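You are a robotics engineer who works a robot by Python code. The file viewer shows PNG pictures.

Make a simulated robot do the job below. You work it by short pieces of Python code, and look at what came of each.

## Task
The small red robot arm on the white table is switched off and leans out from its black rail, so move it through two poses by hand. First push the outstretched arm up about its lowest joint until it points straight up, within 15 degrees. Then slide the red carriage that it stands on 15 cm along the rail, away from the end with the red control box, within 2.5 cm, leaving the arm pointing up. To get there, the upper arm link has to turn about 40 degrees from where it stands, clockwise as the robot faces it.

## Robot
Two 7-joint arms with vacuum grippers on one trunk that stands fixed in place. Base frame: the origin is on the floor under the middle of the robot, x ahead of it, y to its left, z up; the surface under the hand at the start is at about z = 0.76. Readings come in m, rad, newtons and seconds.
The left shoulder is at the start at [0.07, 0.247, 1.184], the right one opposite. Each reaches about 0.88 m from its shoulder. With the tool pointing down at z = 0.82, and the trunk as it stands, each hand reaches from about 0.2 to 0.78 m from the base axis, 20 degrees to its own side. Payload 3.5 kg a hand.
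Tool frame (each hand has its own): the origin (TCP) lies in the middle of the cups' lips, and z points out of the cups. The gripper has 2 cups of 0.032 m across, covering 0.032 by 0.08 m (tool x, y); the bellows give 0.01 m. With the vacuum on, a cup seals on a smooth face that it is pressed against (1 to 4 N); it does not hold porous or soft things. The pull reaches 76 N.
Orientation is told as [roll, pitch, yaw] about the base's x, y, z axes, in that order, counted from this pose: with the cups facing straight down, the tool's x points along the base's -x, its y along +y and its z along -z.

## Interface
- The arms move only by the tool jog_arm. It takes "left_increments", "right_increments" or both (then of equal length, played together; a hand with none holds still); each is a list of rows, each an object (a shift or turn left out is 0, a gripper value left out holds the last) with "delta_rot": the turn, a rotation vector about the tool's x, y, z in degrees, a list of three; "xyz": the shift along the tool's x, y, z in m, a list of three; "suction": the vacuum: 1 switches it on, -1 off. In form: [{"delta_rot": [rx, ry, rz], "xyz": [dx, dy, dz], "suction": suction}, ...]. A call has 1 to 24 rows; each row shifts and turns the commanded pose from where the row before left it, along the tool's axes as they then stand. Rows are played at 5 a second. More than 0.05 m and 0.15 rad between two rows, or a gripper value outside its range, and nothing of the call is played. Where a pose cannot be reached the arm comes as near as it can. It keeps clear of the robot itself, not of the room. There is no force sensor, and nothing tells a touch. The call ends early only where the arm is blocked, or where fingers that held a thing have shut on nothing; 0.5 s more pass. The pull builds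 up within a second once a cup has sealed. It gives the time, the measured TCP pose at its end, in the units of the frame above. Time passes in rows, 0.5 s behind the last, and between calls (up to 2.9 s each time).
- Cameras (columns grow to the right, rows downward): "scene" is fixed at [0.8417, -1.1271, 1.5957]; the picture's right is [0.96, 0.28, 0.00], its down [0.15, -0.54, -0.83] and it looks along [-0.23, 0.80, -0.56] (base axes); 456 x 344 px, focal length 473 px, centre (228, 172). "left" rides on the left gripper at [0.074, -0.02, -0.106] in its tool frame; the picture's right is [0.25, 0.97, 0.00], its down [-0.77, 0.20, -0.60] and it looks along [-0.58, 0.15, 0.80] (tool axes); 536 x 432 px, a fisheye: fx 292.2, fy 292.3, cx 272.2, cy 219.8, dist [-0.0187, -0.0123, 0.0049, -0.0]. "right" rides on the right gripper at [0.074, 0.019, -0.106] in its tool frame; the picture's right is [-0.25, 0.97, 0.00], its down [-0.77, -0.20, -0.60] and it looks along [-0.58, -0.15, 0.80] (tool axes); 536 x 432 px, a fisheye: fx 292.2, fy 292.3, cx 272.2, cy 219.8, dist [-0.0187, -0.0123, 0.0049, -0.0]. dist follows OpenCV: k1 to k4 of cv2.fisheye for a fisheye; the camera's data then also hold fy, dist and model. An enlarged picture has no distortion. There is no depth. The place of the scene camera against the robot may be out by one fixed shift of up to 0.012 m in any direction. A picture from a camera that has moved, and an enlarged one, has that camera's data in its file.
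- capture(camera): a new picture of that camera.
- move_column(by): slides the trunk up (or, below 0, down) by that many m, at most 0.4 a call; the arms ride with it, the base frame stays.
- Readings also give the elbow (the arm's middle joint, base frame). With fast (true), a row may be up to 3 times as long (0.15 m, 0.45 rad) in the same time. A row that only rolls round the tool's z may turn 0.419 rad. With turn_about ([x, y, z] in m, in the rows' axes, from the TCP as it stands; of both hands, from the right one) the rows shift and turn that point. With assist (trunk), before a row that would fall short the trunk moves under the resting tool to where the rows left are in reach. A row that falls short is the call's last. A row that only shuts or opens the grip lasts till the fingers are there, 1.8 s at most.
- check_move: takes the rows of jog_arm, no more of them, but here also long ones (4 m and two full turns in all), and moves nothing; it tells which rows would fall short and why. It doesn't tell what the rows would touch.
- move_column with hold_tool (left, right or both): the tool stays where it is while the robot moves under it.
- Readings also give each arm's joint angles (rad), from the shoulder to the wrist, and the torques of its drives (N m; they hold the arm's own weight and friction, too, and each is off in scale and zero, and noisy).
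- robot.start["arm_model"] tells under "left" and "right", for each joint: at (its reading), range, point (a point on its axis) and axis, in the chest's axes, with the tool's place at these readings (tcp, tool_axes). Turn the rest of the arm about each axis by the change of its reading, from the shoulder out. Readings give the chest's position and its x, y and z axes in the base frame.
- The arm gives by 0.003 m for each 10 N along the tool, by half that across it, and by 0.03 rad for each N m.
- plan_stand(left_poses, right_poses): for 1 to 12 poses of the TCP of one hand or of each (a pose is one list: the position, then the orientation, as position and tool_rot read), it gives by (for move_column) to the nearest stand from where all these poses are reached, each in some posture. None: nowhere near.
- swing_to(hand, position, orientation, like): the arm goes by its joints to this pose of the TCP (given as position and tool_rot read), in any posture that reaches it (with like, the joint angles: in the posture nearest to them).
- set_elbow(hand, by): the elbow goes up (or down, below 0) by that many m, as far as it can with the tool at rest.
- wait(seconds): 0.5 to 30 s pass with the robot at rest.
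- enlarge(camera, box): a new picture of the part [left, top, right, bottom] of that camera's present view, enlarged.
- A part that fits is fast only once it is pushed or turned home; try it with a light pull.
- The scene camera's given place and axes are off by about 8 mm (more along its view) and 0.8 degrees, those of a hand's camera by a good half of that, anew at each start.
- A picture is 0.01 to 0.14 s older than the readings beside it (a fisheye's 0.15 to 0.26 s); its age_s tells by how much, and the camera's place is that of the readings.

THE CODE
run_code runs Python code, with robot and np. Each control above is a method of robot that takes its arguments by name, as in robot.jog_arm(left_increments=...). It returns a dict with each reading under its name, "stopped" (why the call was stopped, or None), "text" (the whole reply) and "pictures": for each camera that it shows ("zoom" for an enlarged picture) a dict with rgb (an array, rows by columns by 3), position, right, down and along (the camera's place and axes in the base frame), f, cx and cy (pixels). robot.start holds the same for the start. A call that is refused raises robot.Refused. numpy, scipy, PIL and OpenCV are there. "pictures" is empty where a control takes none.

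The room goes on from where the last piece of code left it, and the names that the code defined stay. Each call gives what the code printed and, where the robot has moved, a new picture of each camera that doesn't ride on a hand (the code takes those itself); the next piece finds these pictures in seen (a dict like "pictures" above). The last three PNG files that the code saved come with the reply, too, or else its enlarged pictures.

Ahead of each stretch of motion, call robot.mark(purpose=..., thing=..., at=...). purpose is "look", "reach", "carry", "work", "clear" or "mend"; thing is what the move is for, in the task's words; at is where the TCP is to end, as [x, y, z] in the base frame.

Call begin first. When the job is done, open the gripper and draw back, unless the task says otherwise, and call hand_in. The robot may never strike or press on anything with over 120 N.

Request:
begin()

```text
The code runs in /workdir/runs/start0.
t: 0.0
left_position: [0.5283, 0.0194, 1.1049]
left_tool_rot: [-0.001, 0.0, 0.0]
left_joint angles: [2.503, -0.099, 0.674, 1.583, 0.532, -0.915, 0.176]
left_joint torques: [13.61, 7.18, 2.72, -7.19, 0.08, -0.05, 0.05]
left_elbow: [0.2996, 0.1911, 1.4537]
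right_position: [0.4821, -0.4135, 1.1069]
right_tool_rot: [0.0, 0.001, 0.001]
right_joint angles: [2.772, 0.25, -0.236, 1.876, 0.208, -0.834, -0.468]
right_joint torques: [14.26, -7.76, 0.37, -4.27, -0.08, -0.06, 0.01]
right_elbow: [0.2211, -0.3411, 1.4938]
trunk travel left (down, up): [-0.68, 0.16]
chest position: [0.0009, -0.0002, 1.1843]
chest axes: [[1.0, 0.0002, -0.0001], [-0.0002, 1.0, 0.0001], [0.0001, -0.0001, 1.0]]
at 0 s; pictures: scene
```

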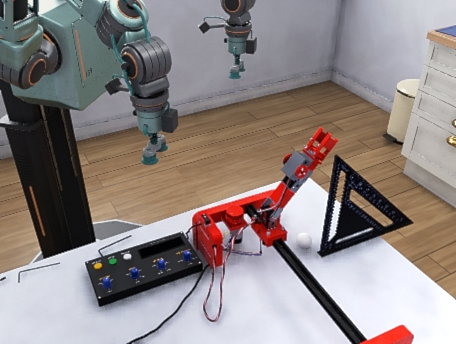

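```python
from PIL import Image
import json
print(robot.start.keys())
print(robot.start['arm_model'])
def save(p,name,scale=1):
    im=Image.fromarray(p['rgb'])
    if scale!=1: im=im.resize((int(im.width*scale),int(im.height*scale)),Image.LANCZOS)
    im.save(name)
def info(p): return {k:(np.round(v,4).tolist() if not isinstance(v,str) else v) for k,v in p.items() if k!='rgb'}
S0=robot.capture(camera='scene')['pictures']['scene']
L0=robot.capture(camera='left')['pictures']['left']
R0=robot.capture(camera='right')['pictures']['right']
for p in (S0,L0,R0): print(info(p))
save(S0,'s0.png',2.5);save(L0,'l0.png',2);save(R0,'r0.png',2)
```

```text
dict_keys(['stopped', 'text', 't', 'left_position', 'left_tool_rot', 'left_joint angles', 'left_joint torques', 'left_elbow', 'right_position', 'right_tool_rot', 'right_joint angles', 'right_joint torques', 'right_elbow', 'trunk travel left (down, up)', 'chest position', 'chest axes', 'pictures', 'arm_model'])
{'left': {'at': [2.50245, -0.09966, 0.6737, 1.58319, 0.53233, -0.91438, 0.1768], 'range': [[-1.15192, 2.96706], [-0.40143, 2.56563], [-2.56563, 2.56563], [0.03491, 2.51327], [-1.46608, 1.46608], [-2.00713, 2.00713], [-3.00197, 3.00197]], 'point': [[0.0698, 0.1744, 0.0001], [0.0698, 0.2469, 0.0], [0.1334, 0.2362, 0.0856], [0.3002, 0.1921, 0.2694], [0.4681, 0.0301, 0.1594], [0.5287, 0.0193, 0.112], [0.5287, 0.0193, 0.057]], 'axis': [[0.0, -1.0, 0.0001], [-0.8027, 0.0001, 0.5964], [-0.5934, 0.0994, -0.7987], [0.5472, 0.7776, -0.3098], [0.6007, -0.1071, 0.7922], [-0.1757, -0.9844, 0.0001], [-0.0001, 0.0001, 1.0]], 'slides': [False, False, False, False, False, False, False], 'tcp': [0.5287, 0.0192, -0.078], 'tool_axes': [[-1.0, -0.0002, -0.0001], [-0.0002, 1.0, -0.0001], [0.0001, -0.0001, -1.0]]}, 'right': {'at': [2.77211, 0.24888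, -0.23579, 1.87588, 0.20822, -0.83357, -0.46775], 'range': [[-1.15192, 2.96706], [-0.40143, 2.56563], [-2.56563, 2.56563], [0.03491, 2.51327], [-1.46608, 1.46608], [-2.00713, 2.00713], [-3.00197, 3.00197]], 'point': [[0.0698, -0.174, 0.0001], [0.0698, -0.2466, 0.0001], [0.1073, -0.2729, 0.097], [0.2224, -0.3416, 0.3104], [0.4305, -0.3873, 0.1651], [0.4818, -0.4133, 0.1129], [0.4818, -0.4133, 0.0579]], 'axis': [[0.0, -1.0, 0.0001], [0.9326, 0.0, -0.361], [0.3499, -0.2462, 0.9038], [0.3043, 0.9424, 0.1389], [-0.5999, 0.3029, -0.7405], [-0.4508, -0.8926, 0.0001], [0.0001, -0.0001, -1.0]], 'slides': [False, False, False, False, False, False, False], 'tcp': [0.4819, -0.4133, -0.0771], 'tool_axes': [[-1.0, -0.0001, -0.0001], [-0.0001, 1.0, -0.0001], [0.0001, -0.0001, -1.0]]}}
{'position': [0.8417, -1.1271, 1.5957], 'right': [0.9614, 0.2751, 0.0], 'down': [0.1534, -0.5361, -0.8301], 'along': [-0.2284, 0.798, -0.5576], 'f': 472.6, 'cx': 228.0, 'cy': 172.0, 'age_s': 0.113}
{'position': [0.4544, 0.0, 1.2119], 'right': [-0.2535, 0.9674, 0.0003], 'down': [0.7712, 0.2018, 0.6038], 'along': [0.584, 0.1533, -0.7972], 'f': 292.2, 'cx': 272.2, 'cy': 219.8, 'fy': 292.3, 'dist': [-0.0187, -0.0123, 0.0049, -0.0], 'model': 'fisheye', 'age_s': 0.166}
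{'position': [0.4073, -0.3921, 1.2129], 'right': [0.2523, 0.9677, 0.0016], 'down': [0.7705, -0.2018, 0.6046], 'along': [0.5854, -0.1513, -0.7965], 'f': 292.2, 'cx': 272.2, 'cy': 219.8, 'fy': 292.3, 'dist': [-0.0187, -0.0123, 0.0049, -0.0], 'model': 'fisheye', 'age_s': 0.218}
at 0 s; pictures: s0.png, l0.png, r0.png
```

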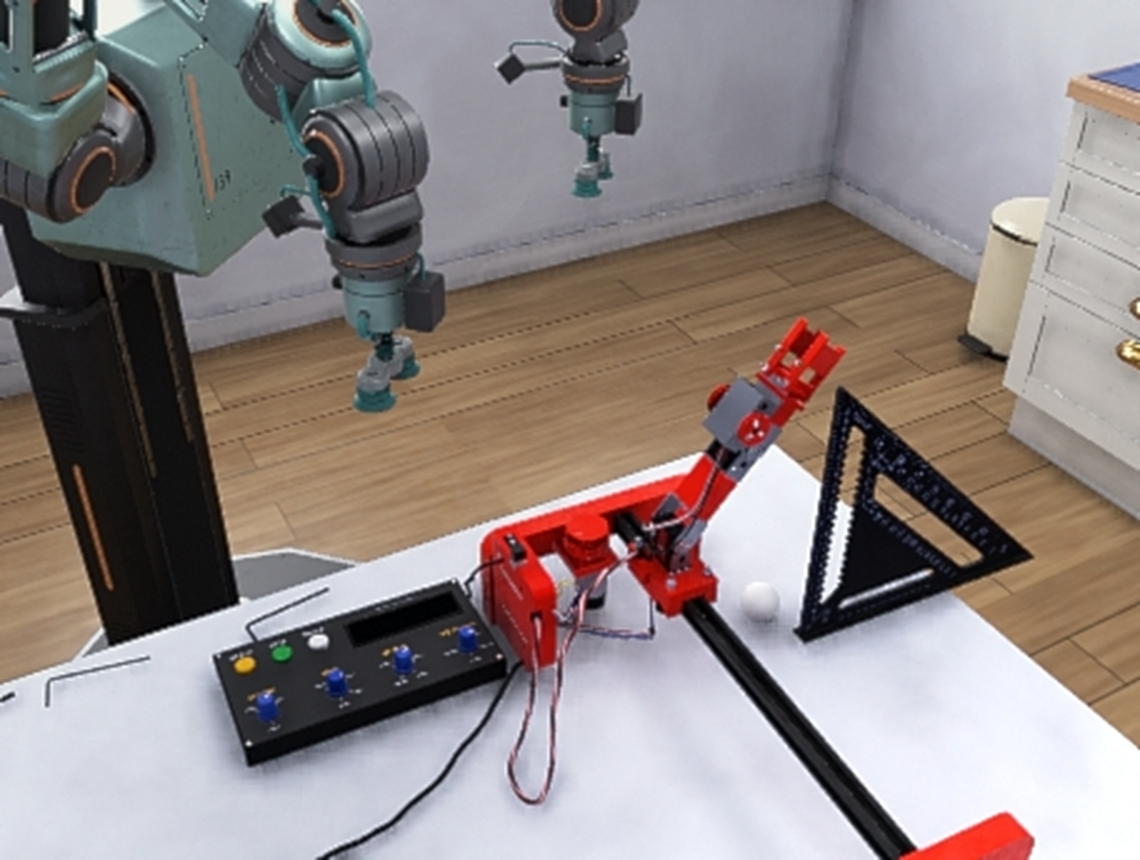

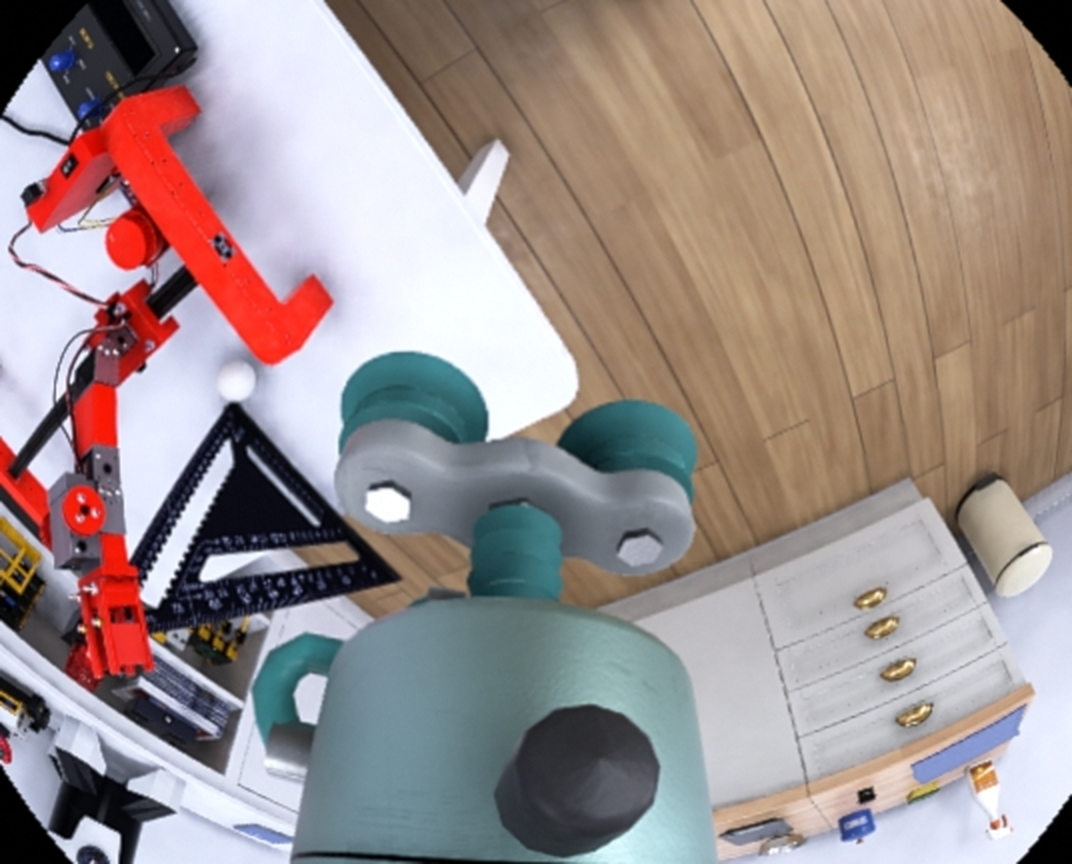

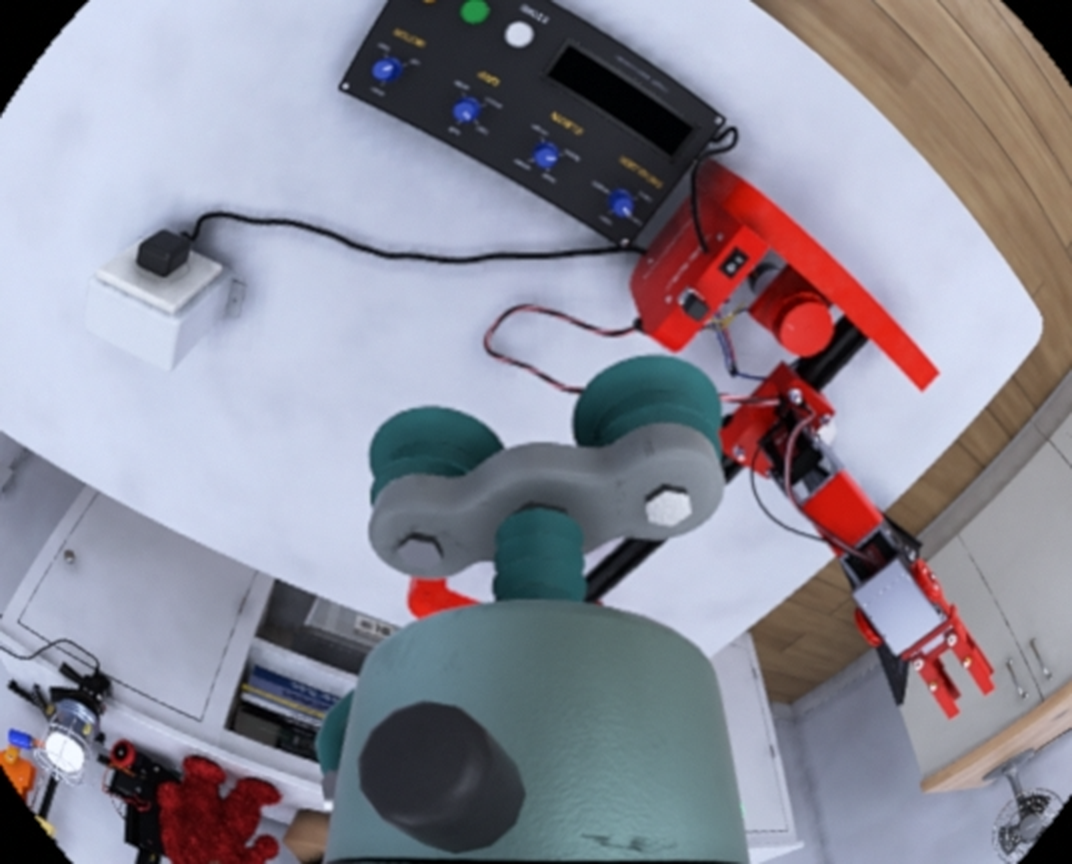

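```python
Z1=robot.enlarge(camera='scene',box=[230,115,370,260])['pictures']['zoom']
Z2=robot.enlarge(camera='left',box=[0,120,150,350])['pictures']['zoom']
Z3=robot.enlarge(camera='right',box=[345,165,515,370])['pictures']['zoom']
for p in (Z1,Z2,Z3): print(info(p),p['rgb'].shape)
save(Z1,'z1.png');save(Z2,'z2.png');save(Z3,'z3.png')
```

```text
{'position': [0.8417, -1.1271, 1.5957], 'right': [0.9614, 0.2751, 0.0], 'down': [0.1534, -0.5361, -0.8301], 'along': [-0.2284, 0.798, -0.5576], 'f': 1121.1, 'cx': 57.2, 'cy': 135.2, 'age_s': 0.113} (344, 456, 3)
{'position': [0.4544, 0.0, 1.2119], 'right': [-0.2535, 0.9674, 0.0003], 'down': [0.7712, 0.2018, 0.6038], 'along': [0.584, 0.1533, -0.7972], 'f': 400.6, 'cx': 683.0, 'cy': 224.2, 'age_s': 0.166} (536, 536, 3)
{'position': [0.4073, -0.3921, 1.2129], 'right': [0.2523, 0.9677, 0.0016], 'down': [0.7705, -0.2018, 0.6046], 'along': [0.5854, -0.1513, -0.7965], 'f': 494.0, 'cx': -125.4, 'cy': 128.2, 'age_s': 0.218} (536, 536, 3)
at 0 s; pictures: z1.png, z2.png, z3.png
```

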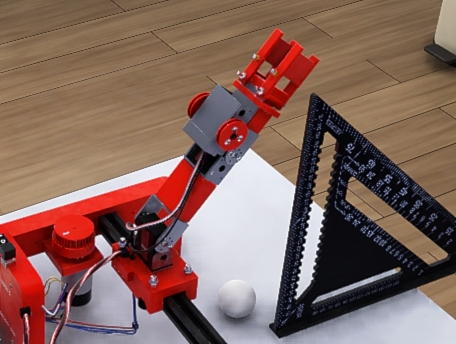

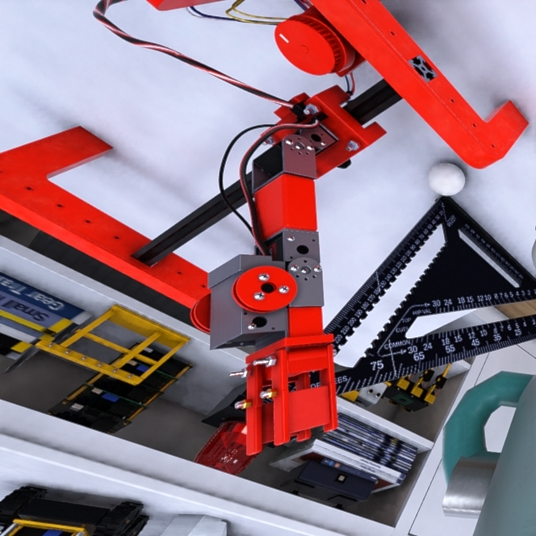

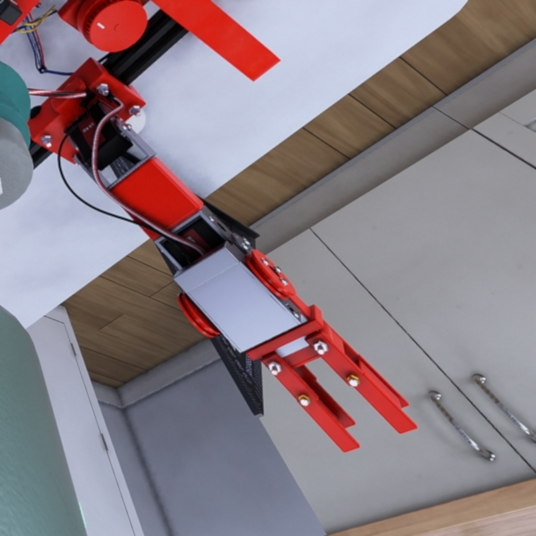

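```python
import cv2
from PIL import ImageDraw
def ray(p,u,v):
    if p.get('model')=='fisheye':
        K=np.array([[p['f'],0,p['cx']],[0,p['fy'],p['cy']],[0,0,1.]])
        x,y=cv2.fisheye.undistortPoints(np.array([[[u,v]]],float),K,np.array(p['dist'],float))[0,0]
    else:
        x=(u-p['cx'])/p['f'];y=(v-p['cy'])/p['f']
    d=x*np.array(p['right'])+y*np.array(p['down'])+np.array(p['along'])
    return np.array(p['position'],float),d/np.linalg.norm(d)
def proj(p,P):
    q=np.array(P,float)-np.array(p['position'])
    x,y,z=q@np.array(p['right']),q@np.array(p['down']),q@np.array(p['along'])
    if p.get('model')=='fisheye':
        r=np.hypot(x,y);th=np.arctan2(r,z);k=p['dist']
        td=th*(1+k[0]*th**2+k[1]*th**4+k[2]*th**6+k[3]*th**8)
        return np.array([p['cx']+p['f']*td*x/r,p['cy']+p['fy']*td*y/r])
    return np.array([p['cx']+p['f']*x/z,p['cy']+p['f']*y/z])
def tri(*obs):
    A=np.zeros((3,3));b=np.zeros(3)
    for p,u,v in obs:
        o,d=ray(p,u,v);M=np.eye(3)-np.outer(d,d);A+=M;b+=M@o
    P=np.linalg.solve(A,b)
    res=[]
    for p,u,v in obs:
        o,d=ray(p,u,v);res.append(np.linalg.norm(np.cross(P-o,d)))
    return np.round(P,4),np.round(res,4)
def onz(p,u,v,z):
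    o,d=ray(p,u,v);return np.round(o+d*(z-o[2])/d[2],4)
def grid(p,name,scale=2,step=50,pts=None):
    im=Image.fromarray(p['rgb']);im=im.resize((int(im.width*scale),int(im.height*scale)),Image.LANCZOS)
    d=ImageDraw.Draw(im)
    if step:
        for x in range(0,p['rgb'].shape[1],step):
            d.line([(x*scale,0),(x*scale,8)],fill=(0,255,0));d.text((x*scale+2,8),str(x),fill=(0,200,0))
        for y in range(0,p['rgb'].shape[0],step):
            d.line([(0,y*scale),(8,y*scale)],fill=(0,255,0));d.text((10,y*scale),str(y),fill=(0,200,0))
    if pts is not None:
        for i,P in enumerate(pts):
            u,v=(proj(p,P)+0.0)*scale
            d.ellipse([u-3,v-3,u+3,v+3],outline=(0,255,0),width=2)
    im.save(name)
A1=robot.enlarge(camera='scene',box=[270,120,350,196])['pictures']['zoom']
A2=robot.enlarge(camera='scene',box=[230,180,310,256])['pictures']['zoom']
A3=robot.enlarge(camera='left',box=[15,125,115,225])['pictures']['zoom']
for p in (A1,A2,A3): print(info(p),p['rgb'].shape)
grid(A1,'z1.png');grid(A2,'z2.png');grid(A3,'z3.png')
```

```text
{'position': [0.8417, -1.1271, 1.5957], 'right': [0.9614, 0.2751, 0.0], 'down': [0.1534, -0.5361, -0.8301], 'along': [-0.2284, 0.798, -0.5576], 'f': 2139.0, 'cx': -143.2, 'cy': 235.4, 'age_s': 0.113} (344, 456, 3)
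{'position': [0.8417, -1.1271, 1.5957], 'right': [0.9614, 0.2751, 0.0], 'down': [0.1534, -0.5361, -0.8301], 'along': [-0.2284, 0.798, -0.5576], 'f': 2139.0, 'cx': 37.9, 'cy': -36.2, 'age_s': 0.113} (344, 456, 3)
{'position': [0.4544, 0.0, 1.2119], 'right': [-0.2535, 0.9674, 0.0003], 'down': [0.7712, 0.2018, 0.6038], 'along': [0.584, 0.1533, -0.7972], 'f': 722.9, 'cx': 970.6, 'cy': 437.4, 'age_s': 0.166} (536, 536, 3)
at 0 s; pictures: z1.png, z2.png, z3.png
```

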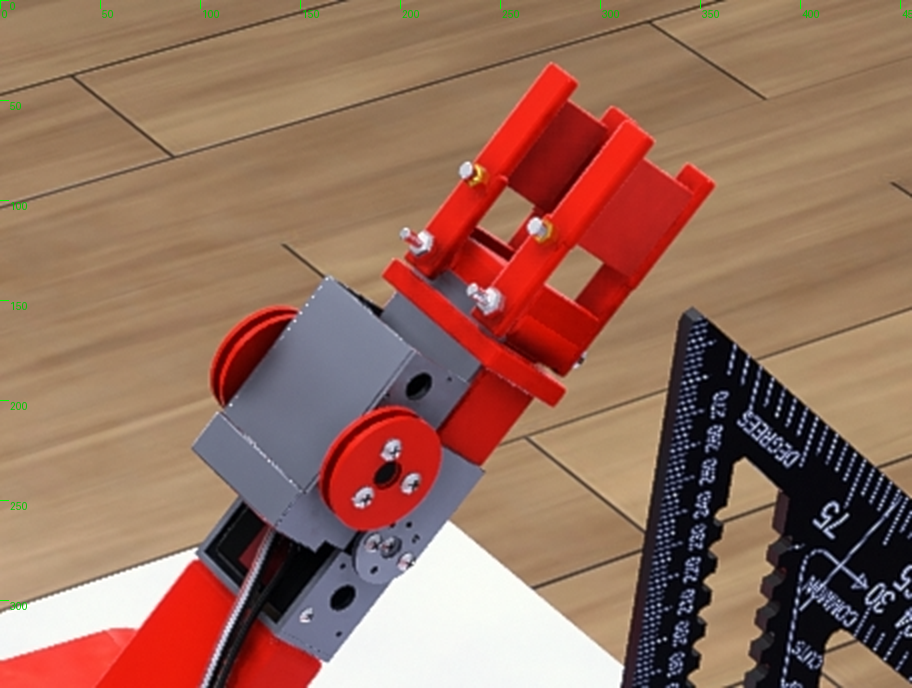

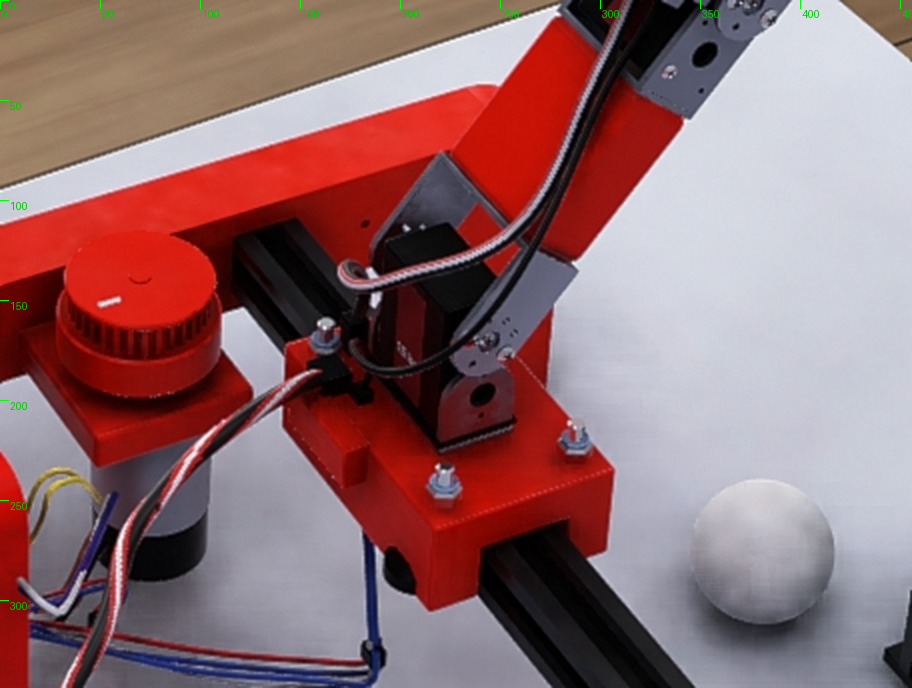

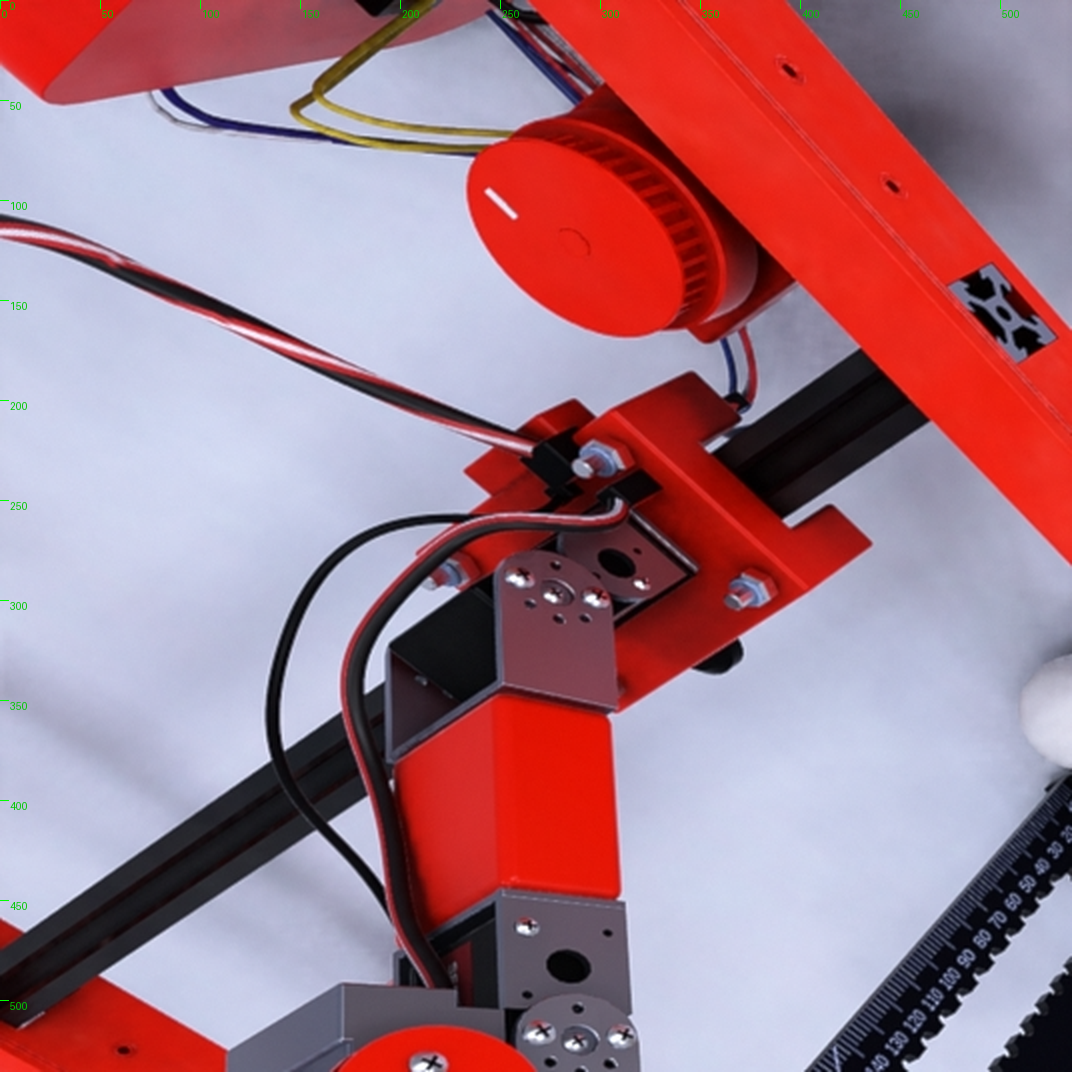

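```python
A4=robot.enlarge(camera='left',box=[5,215,105,345])['pictures']['zoom']
A5=robot.enlarge(camera='right',box=[350,165,450,275])['pictures']['zoom']
A6=robot.enlarge(camera='right',box=[405,250,505,365])['pictures']['zoom']
for p in (A4,A5,A6): print(info(p),p['rgb'].shape)
grid(A4,'z1.png');grid(A5,'z2.png');grid(A6,'z3.png')
```

```text
{'position': [0.4544, 0.0, 1.2119], 'right': [-0.2535, 0.9674, 0.0003], 'down': [0.7712, 0.2018, 0.6038], 'along': [0.584, 0.1533, -0.7972], 'f': 602.2, 'cx': 927.3, 'cy': 57.9, 'age_s': 0.166} (536, 536, 3)
{'position': [0.4073, -0.3921, 1.2129], 'right': [0.2523, 0.9677, 0.0016], 'down': [0.7705, -0.2018, 0.6046], 'along': [0.5854, -0.1513, -0.7965], 'f': 1210.0, 'cx': -330.6, 'cy': 266.7, 'age_s': 0.218} (536, 536, 3)
{'position': [0.4073, -0.3921, 1.2129], 'right': [0.2523, 0.9677, 0.0016], 'down': [0.7705, -0.2018, 0.6046], 'along': [0.5854, -0.1513, -0.7965], 'f': 740.6, 'cx': -365.7, 'cy': -54.7, 'age_s': 0.218} (536, 536, 3)
at 0 s; pictures: z1.png, z2.png, z3.png
```

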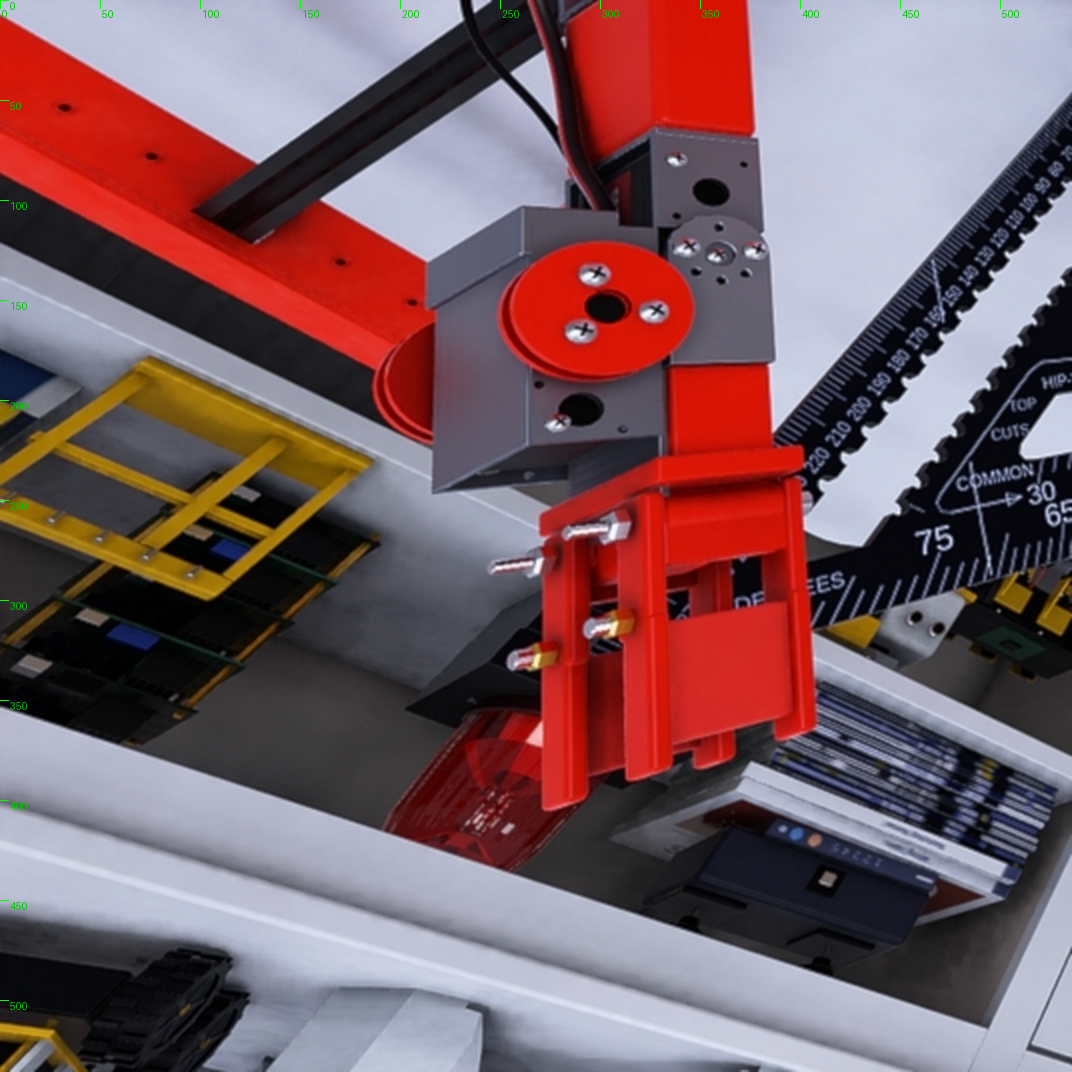

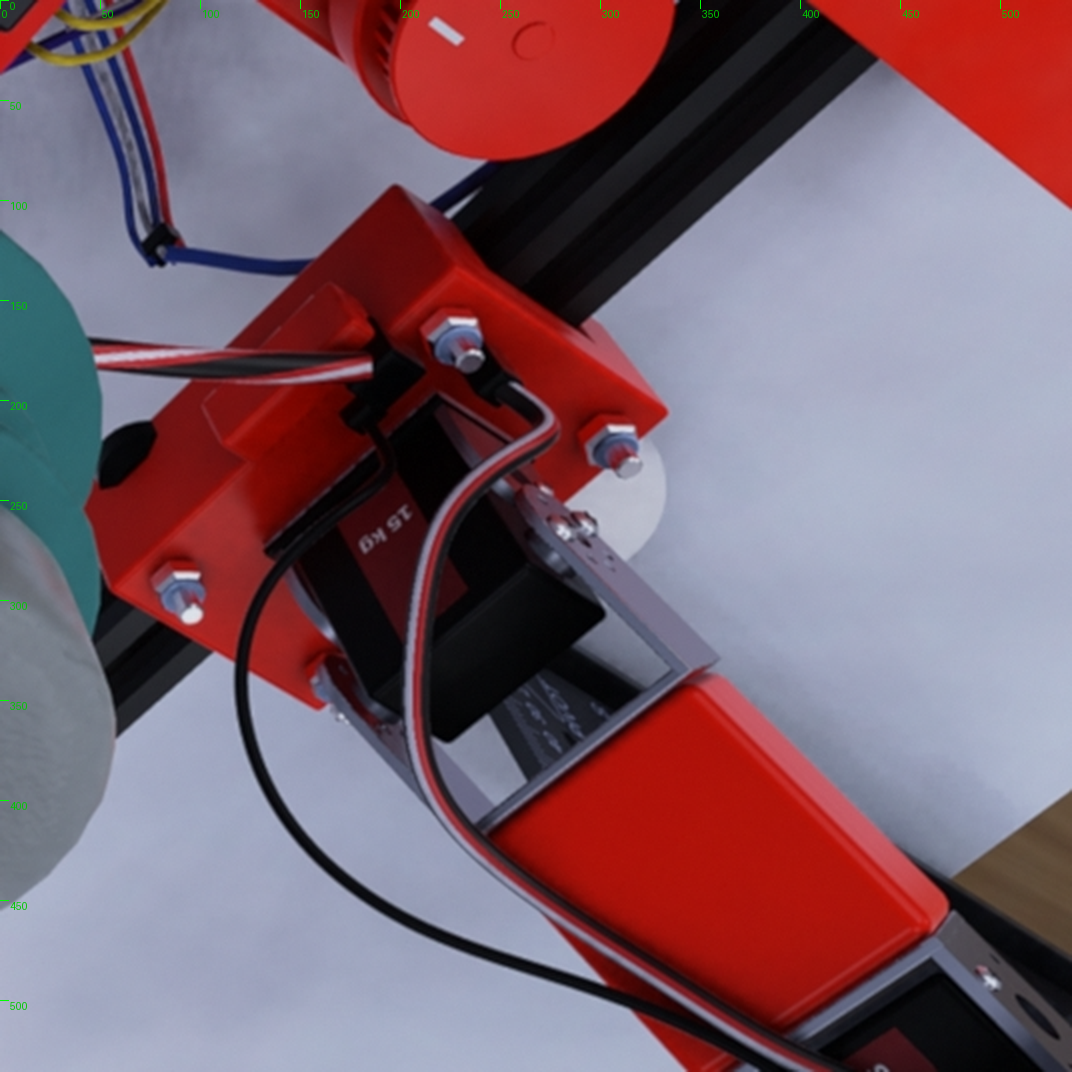

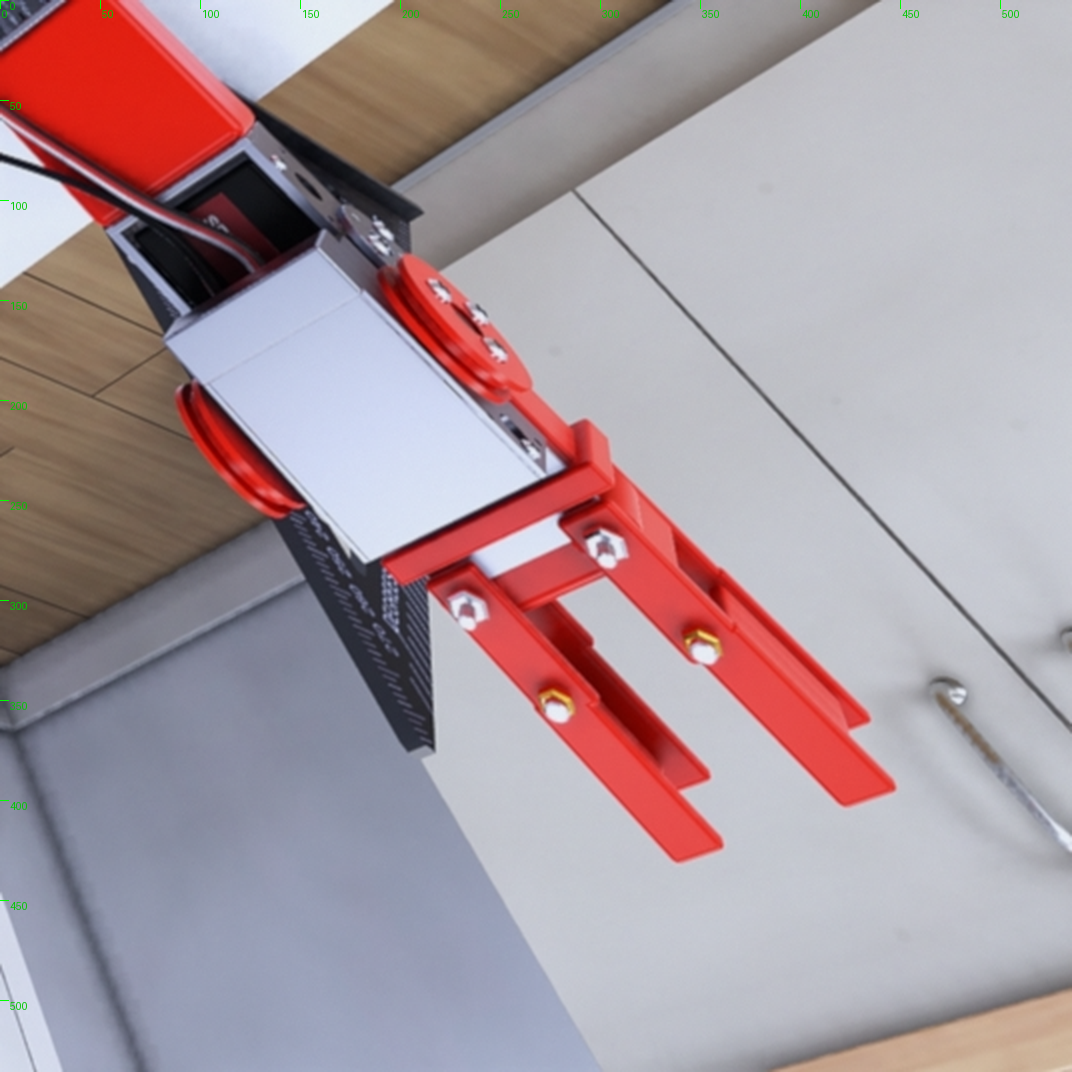

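```python
def T(*o): return tri(*[(p,u/2,v/2) for p,u,v in o])
obs={
'b1':[(A2,325,324),(A3,585,468),(A5,469,360)],
'b2':[(A3,735,600),(A5,628,465)],
'b3':[(A2,444,469),(A5,191,613)],
'knob':[(A2,140,277),(A3,573,241),(A5,533,40)],
'mark':[(A2,109,302),(A3,501,204),(A5,446,31)],
'gn':[(A1,466,169),(A4,591,629),(A6,703,652)],
'gf':[(A1,535,228),(A4,514,661),(A6,557,711)],
'sn':[(A1,405,234),(A4,567,533),(A6,607,559)],
'sf':[(A1,473,291),(A4,492,569),(A6,467,620)],
'sqtop':[(A1,692,312),(A6,422,752)],
'ball':[(A2,762,551),(Z2,894,358)],
}
for k,o in obs.items():
    print(k,*T(*o), T(*o[1:])[0] if len(o)==3 else '')
B1=robot.enlarge(camera='scene',box=[290,140,430,270])['pictures']['zoom']
B2=robot.enlarge(camera='left',box=[50,170,215,330])['pictures']['zoom']
B3=robot.enlarge(camera='scene',box=[250,220,430,344])['pictures']['zoom']
grid(B1,'z1.png');grid(B2,'z2.png');grid(B3,'z3.png')
```

```text
b1 [ 0.661  -0.2711  0.8853] [0.0035 0.0036 0.0022] [ 0.6566 -0.2707  0.8894]
b2 [ 0.6844 -0.245   0.8894] [0.0005 0.0005] 
b3 [ 0.7058 -0.3142  0.8815] [0.0003 0.0003] 
knob [ 0.6077 -0.2615  0.8819] [0.004  0.0036 0.0021] [ 0.6038 -0.2613  0.8857]
mark [ 0.6029 -0.274   0.882 ] [0.0037 0.0032 0.0021] [ 0.5994 -0.2737  0.8856]
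gn [ 0.7638 -0.1982  1.0718] [0.0043 0.0045 0.004 ] [ 0.7556 -0.1981  1.0746]
gf [ 0.7836 -0.2199  1.0714] [0.0042 0.0046 0.0045] [ 0.7748 -0.2192  1.0746]
sn [ 0.7516 -0.2091  1.0578] [0.0044 0.0046 0.004 ] [ 0.7436 -0.2089  1.061 ]
sf [ 0.7715 -0.2307  1.0576] [0.0041 0.0045 0.0041] [ 0.7631 -0.2299  1.0609]
sqtop [ 0.8274 -0.2274  1.0597] [0.0018 0.0018] 
ball [ 0.7772 -0.2164  0.7844] [0.0032 0.0032]
at 0 s; pictures: z1.png, z2.png, z3.png
```

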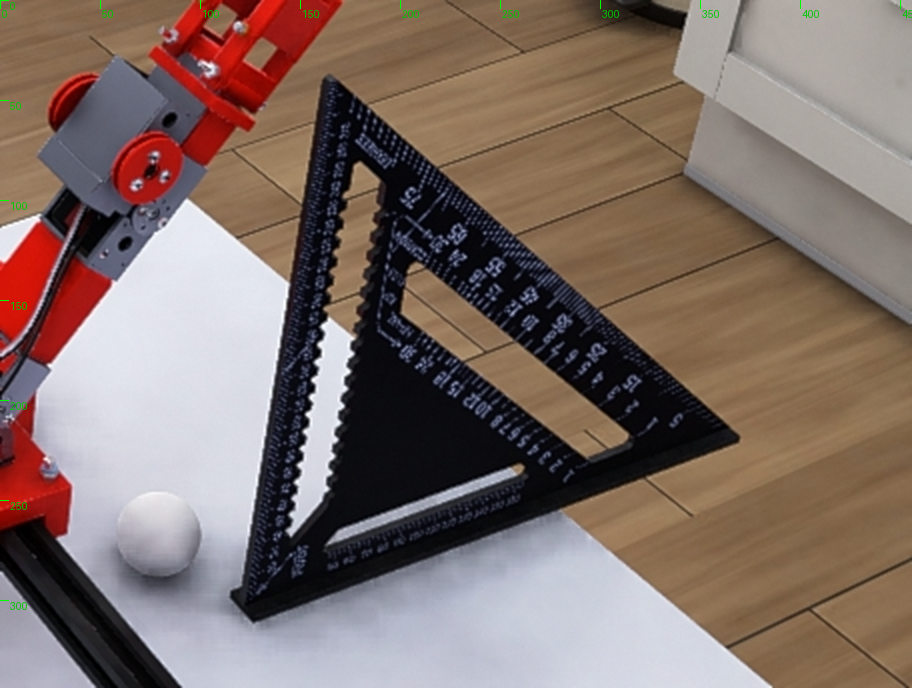

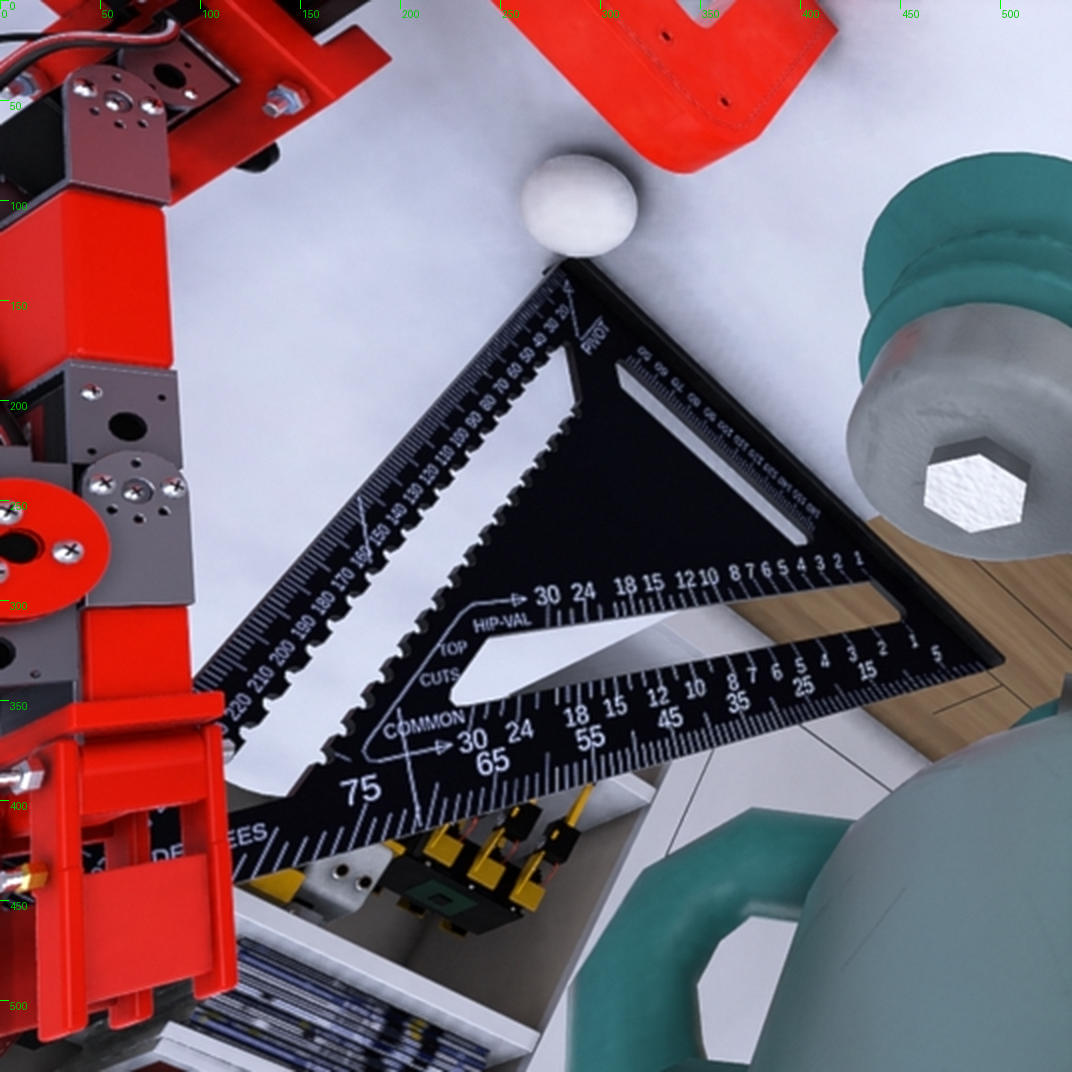

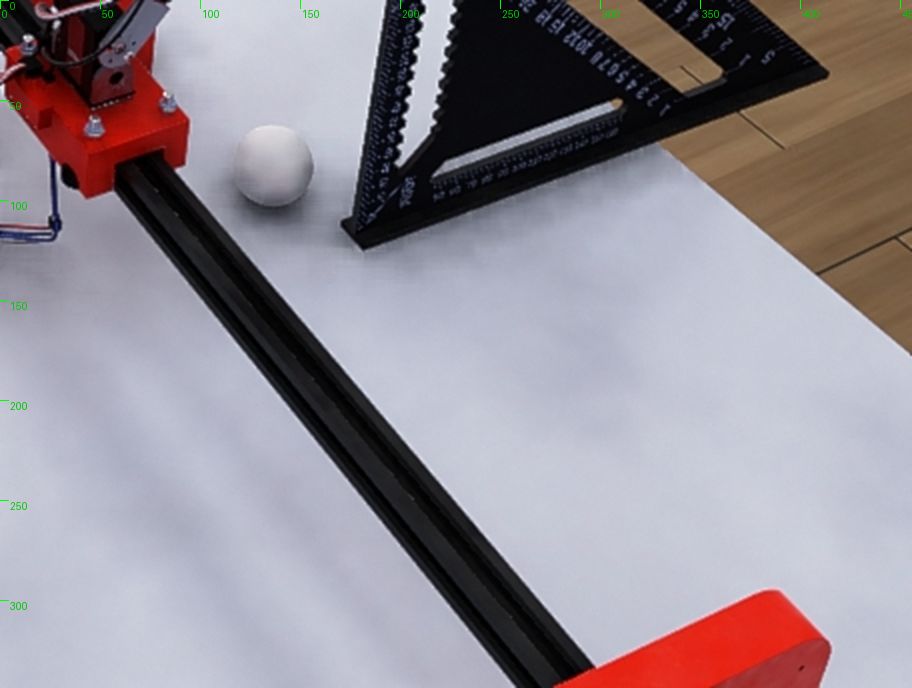

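```python
G1=robot.enlarge(camera='scene',box=[85,30,215,175])['pictures']['zoom']
G2=robot.enlarge(camera='scene',box=[185,0,280,85])['pictures']['zoom']
G3=robot.enlarge(camera='scene',box=[80,195,240,315])['pictures']['zoom']
pr=np.array(robot.start['right_position']);pl=np.array(robot.start['left_position'])
ey=np.array([0,1.,0]);ez=np.array([0,0,1.]);ex=np.array([1.,0,0])
grid(G1,'z1.png',scale=3,pts=[pr+0.024*ey,pr-0.024*ey]+[pr+ez*h for h in (0.05,0.1,0.135,0.19)]+[R0['position']])
grid(G2,'z2.png',scale=3,pts=[pl+0.024*ey,pl-0.024*ey]+[pl+ez*h for h in (0.05,0.1,0.135,0.19)]+[L0['position']]);grid(G3,'z3.png')
```

```text
at 0 s; pictures: z1.png, z2.png, z3.png
```

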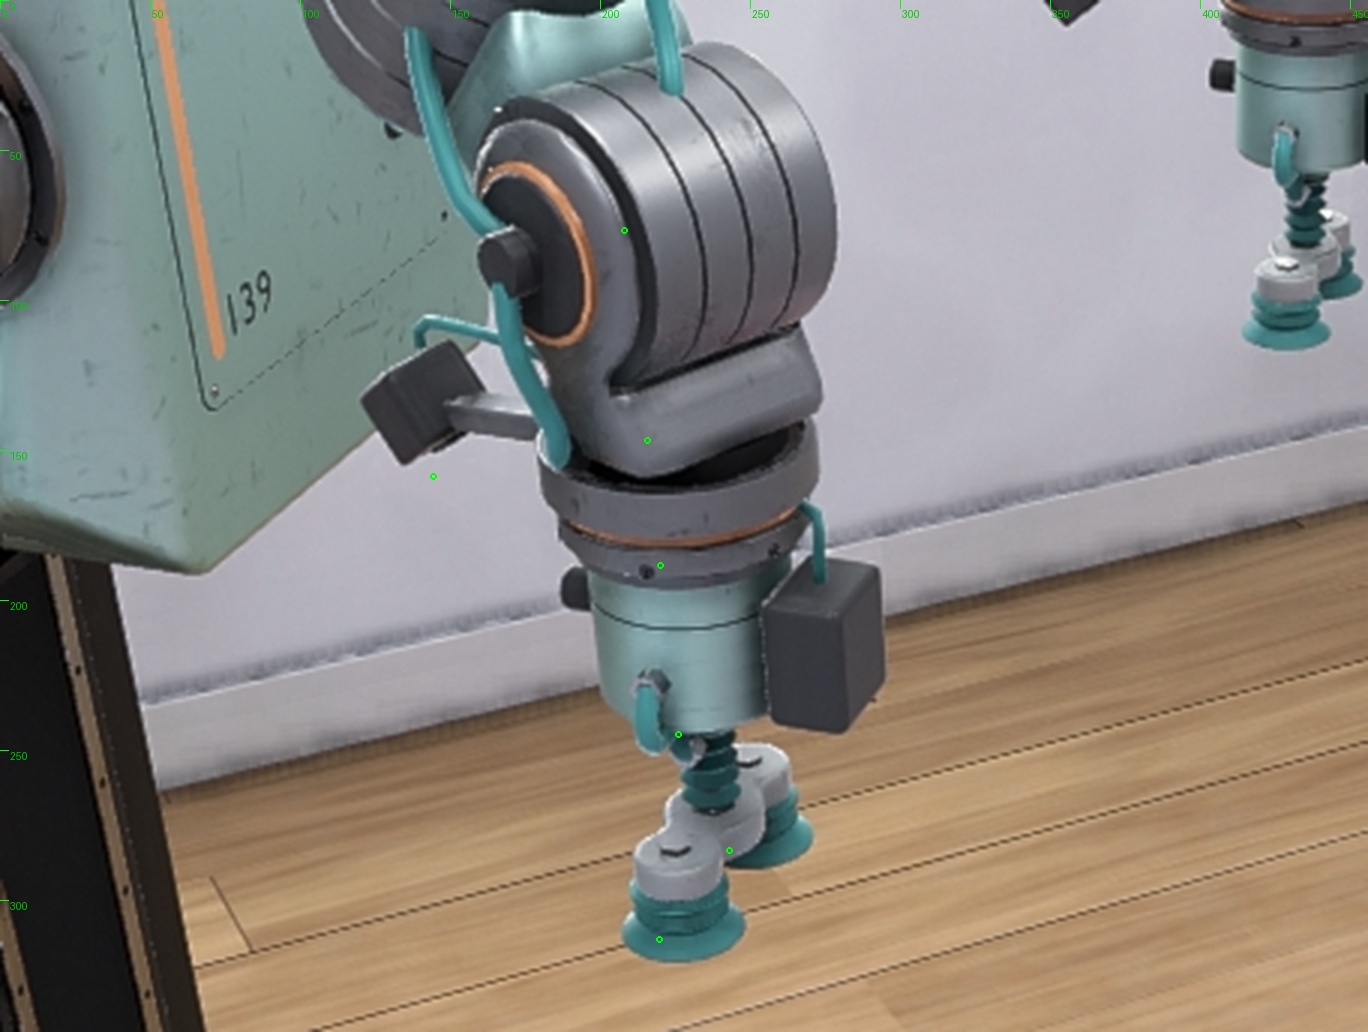

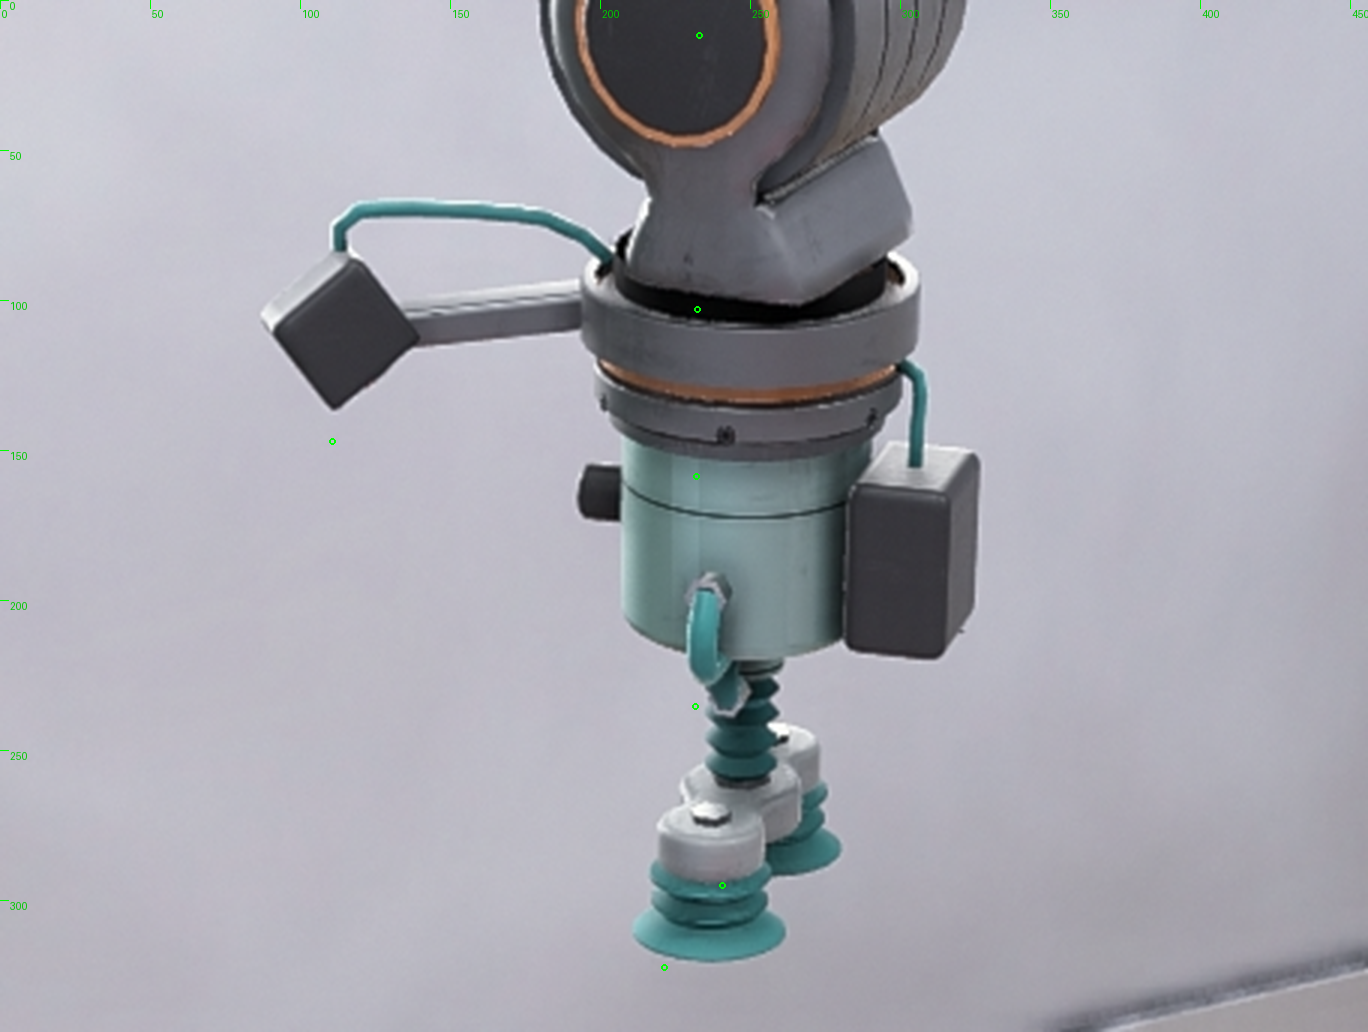

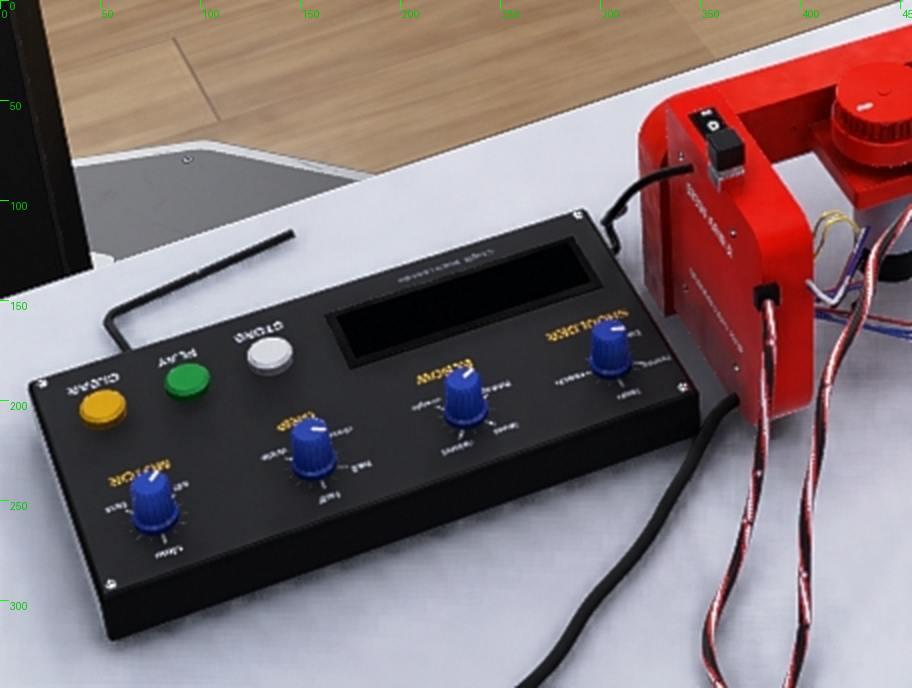

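```python
G4=robot.enlarge(camera='right',box=[160,0,400,185])['pictures']['zoom']
G5=robot.enlarge(camera='left',box=[5,10,175,190])['pictures']['zoom']
G6=robot.enlarge(camera='right',box=[330,70,530,230])['pictures']['zoom']
grid(G4,'z1.png');grid(G5,'z2.png');grid(G6,'z3.png')
```

```text
at 0 s; pictures: z1.png, z2.png, z3.png
```

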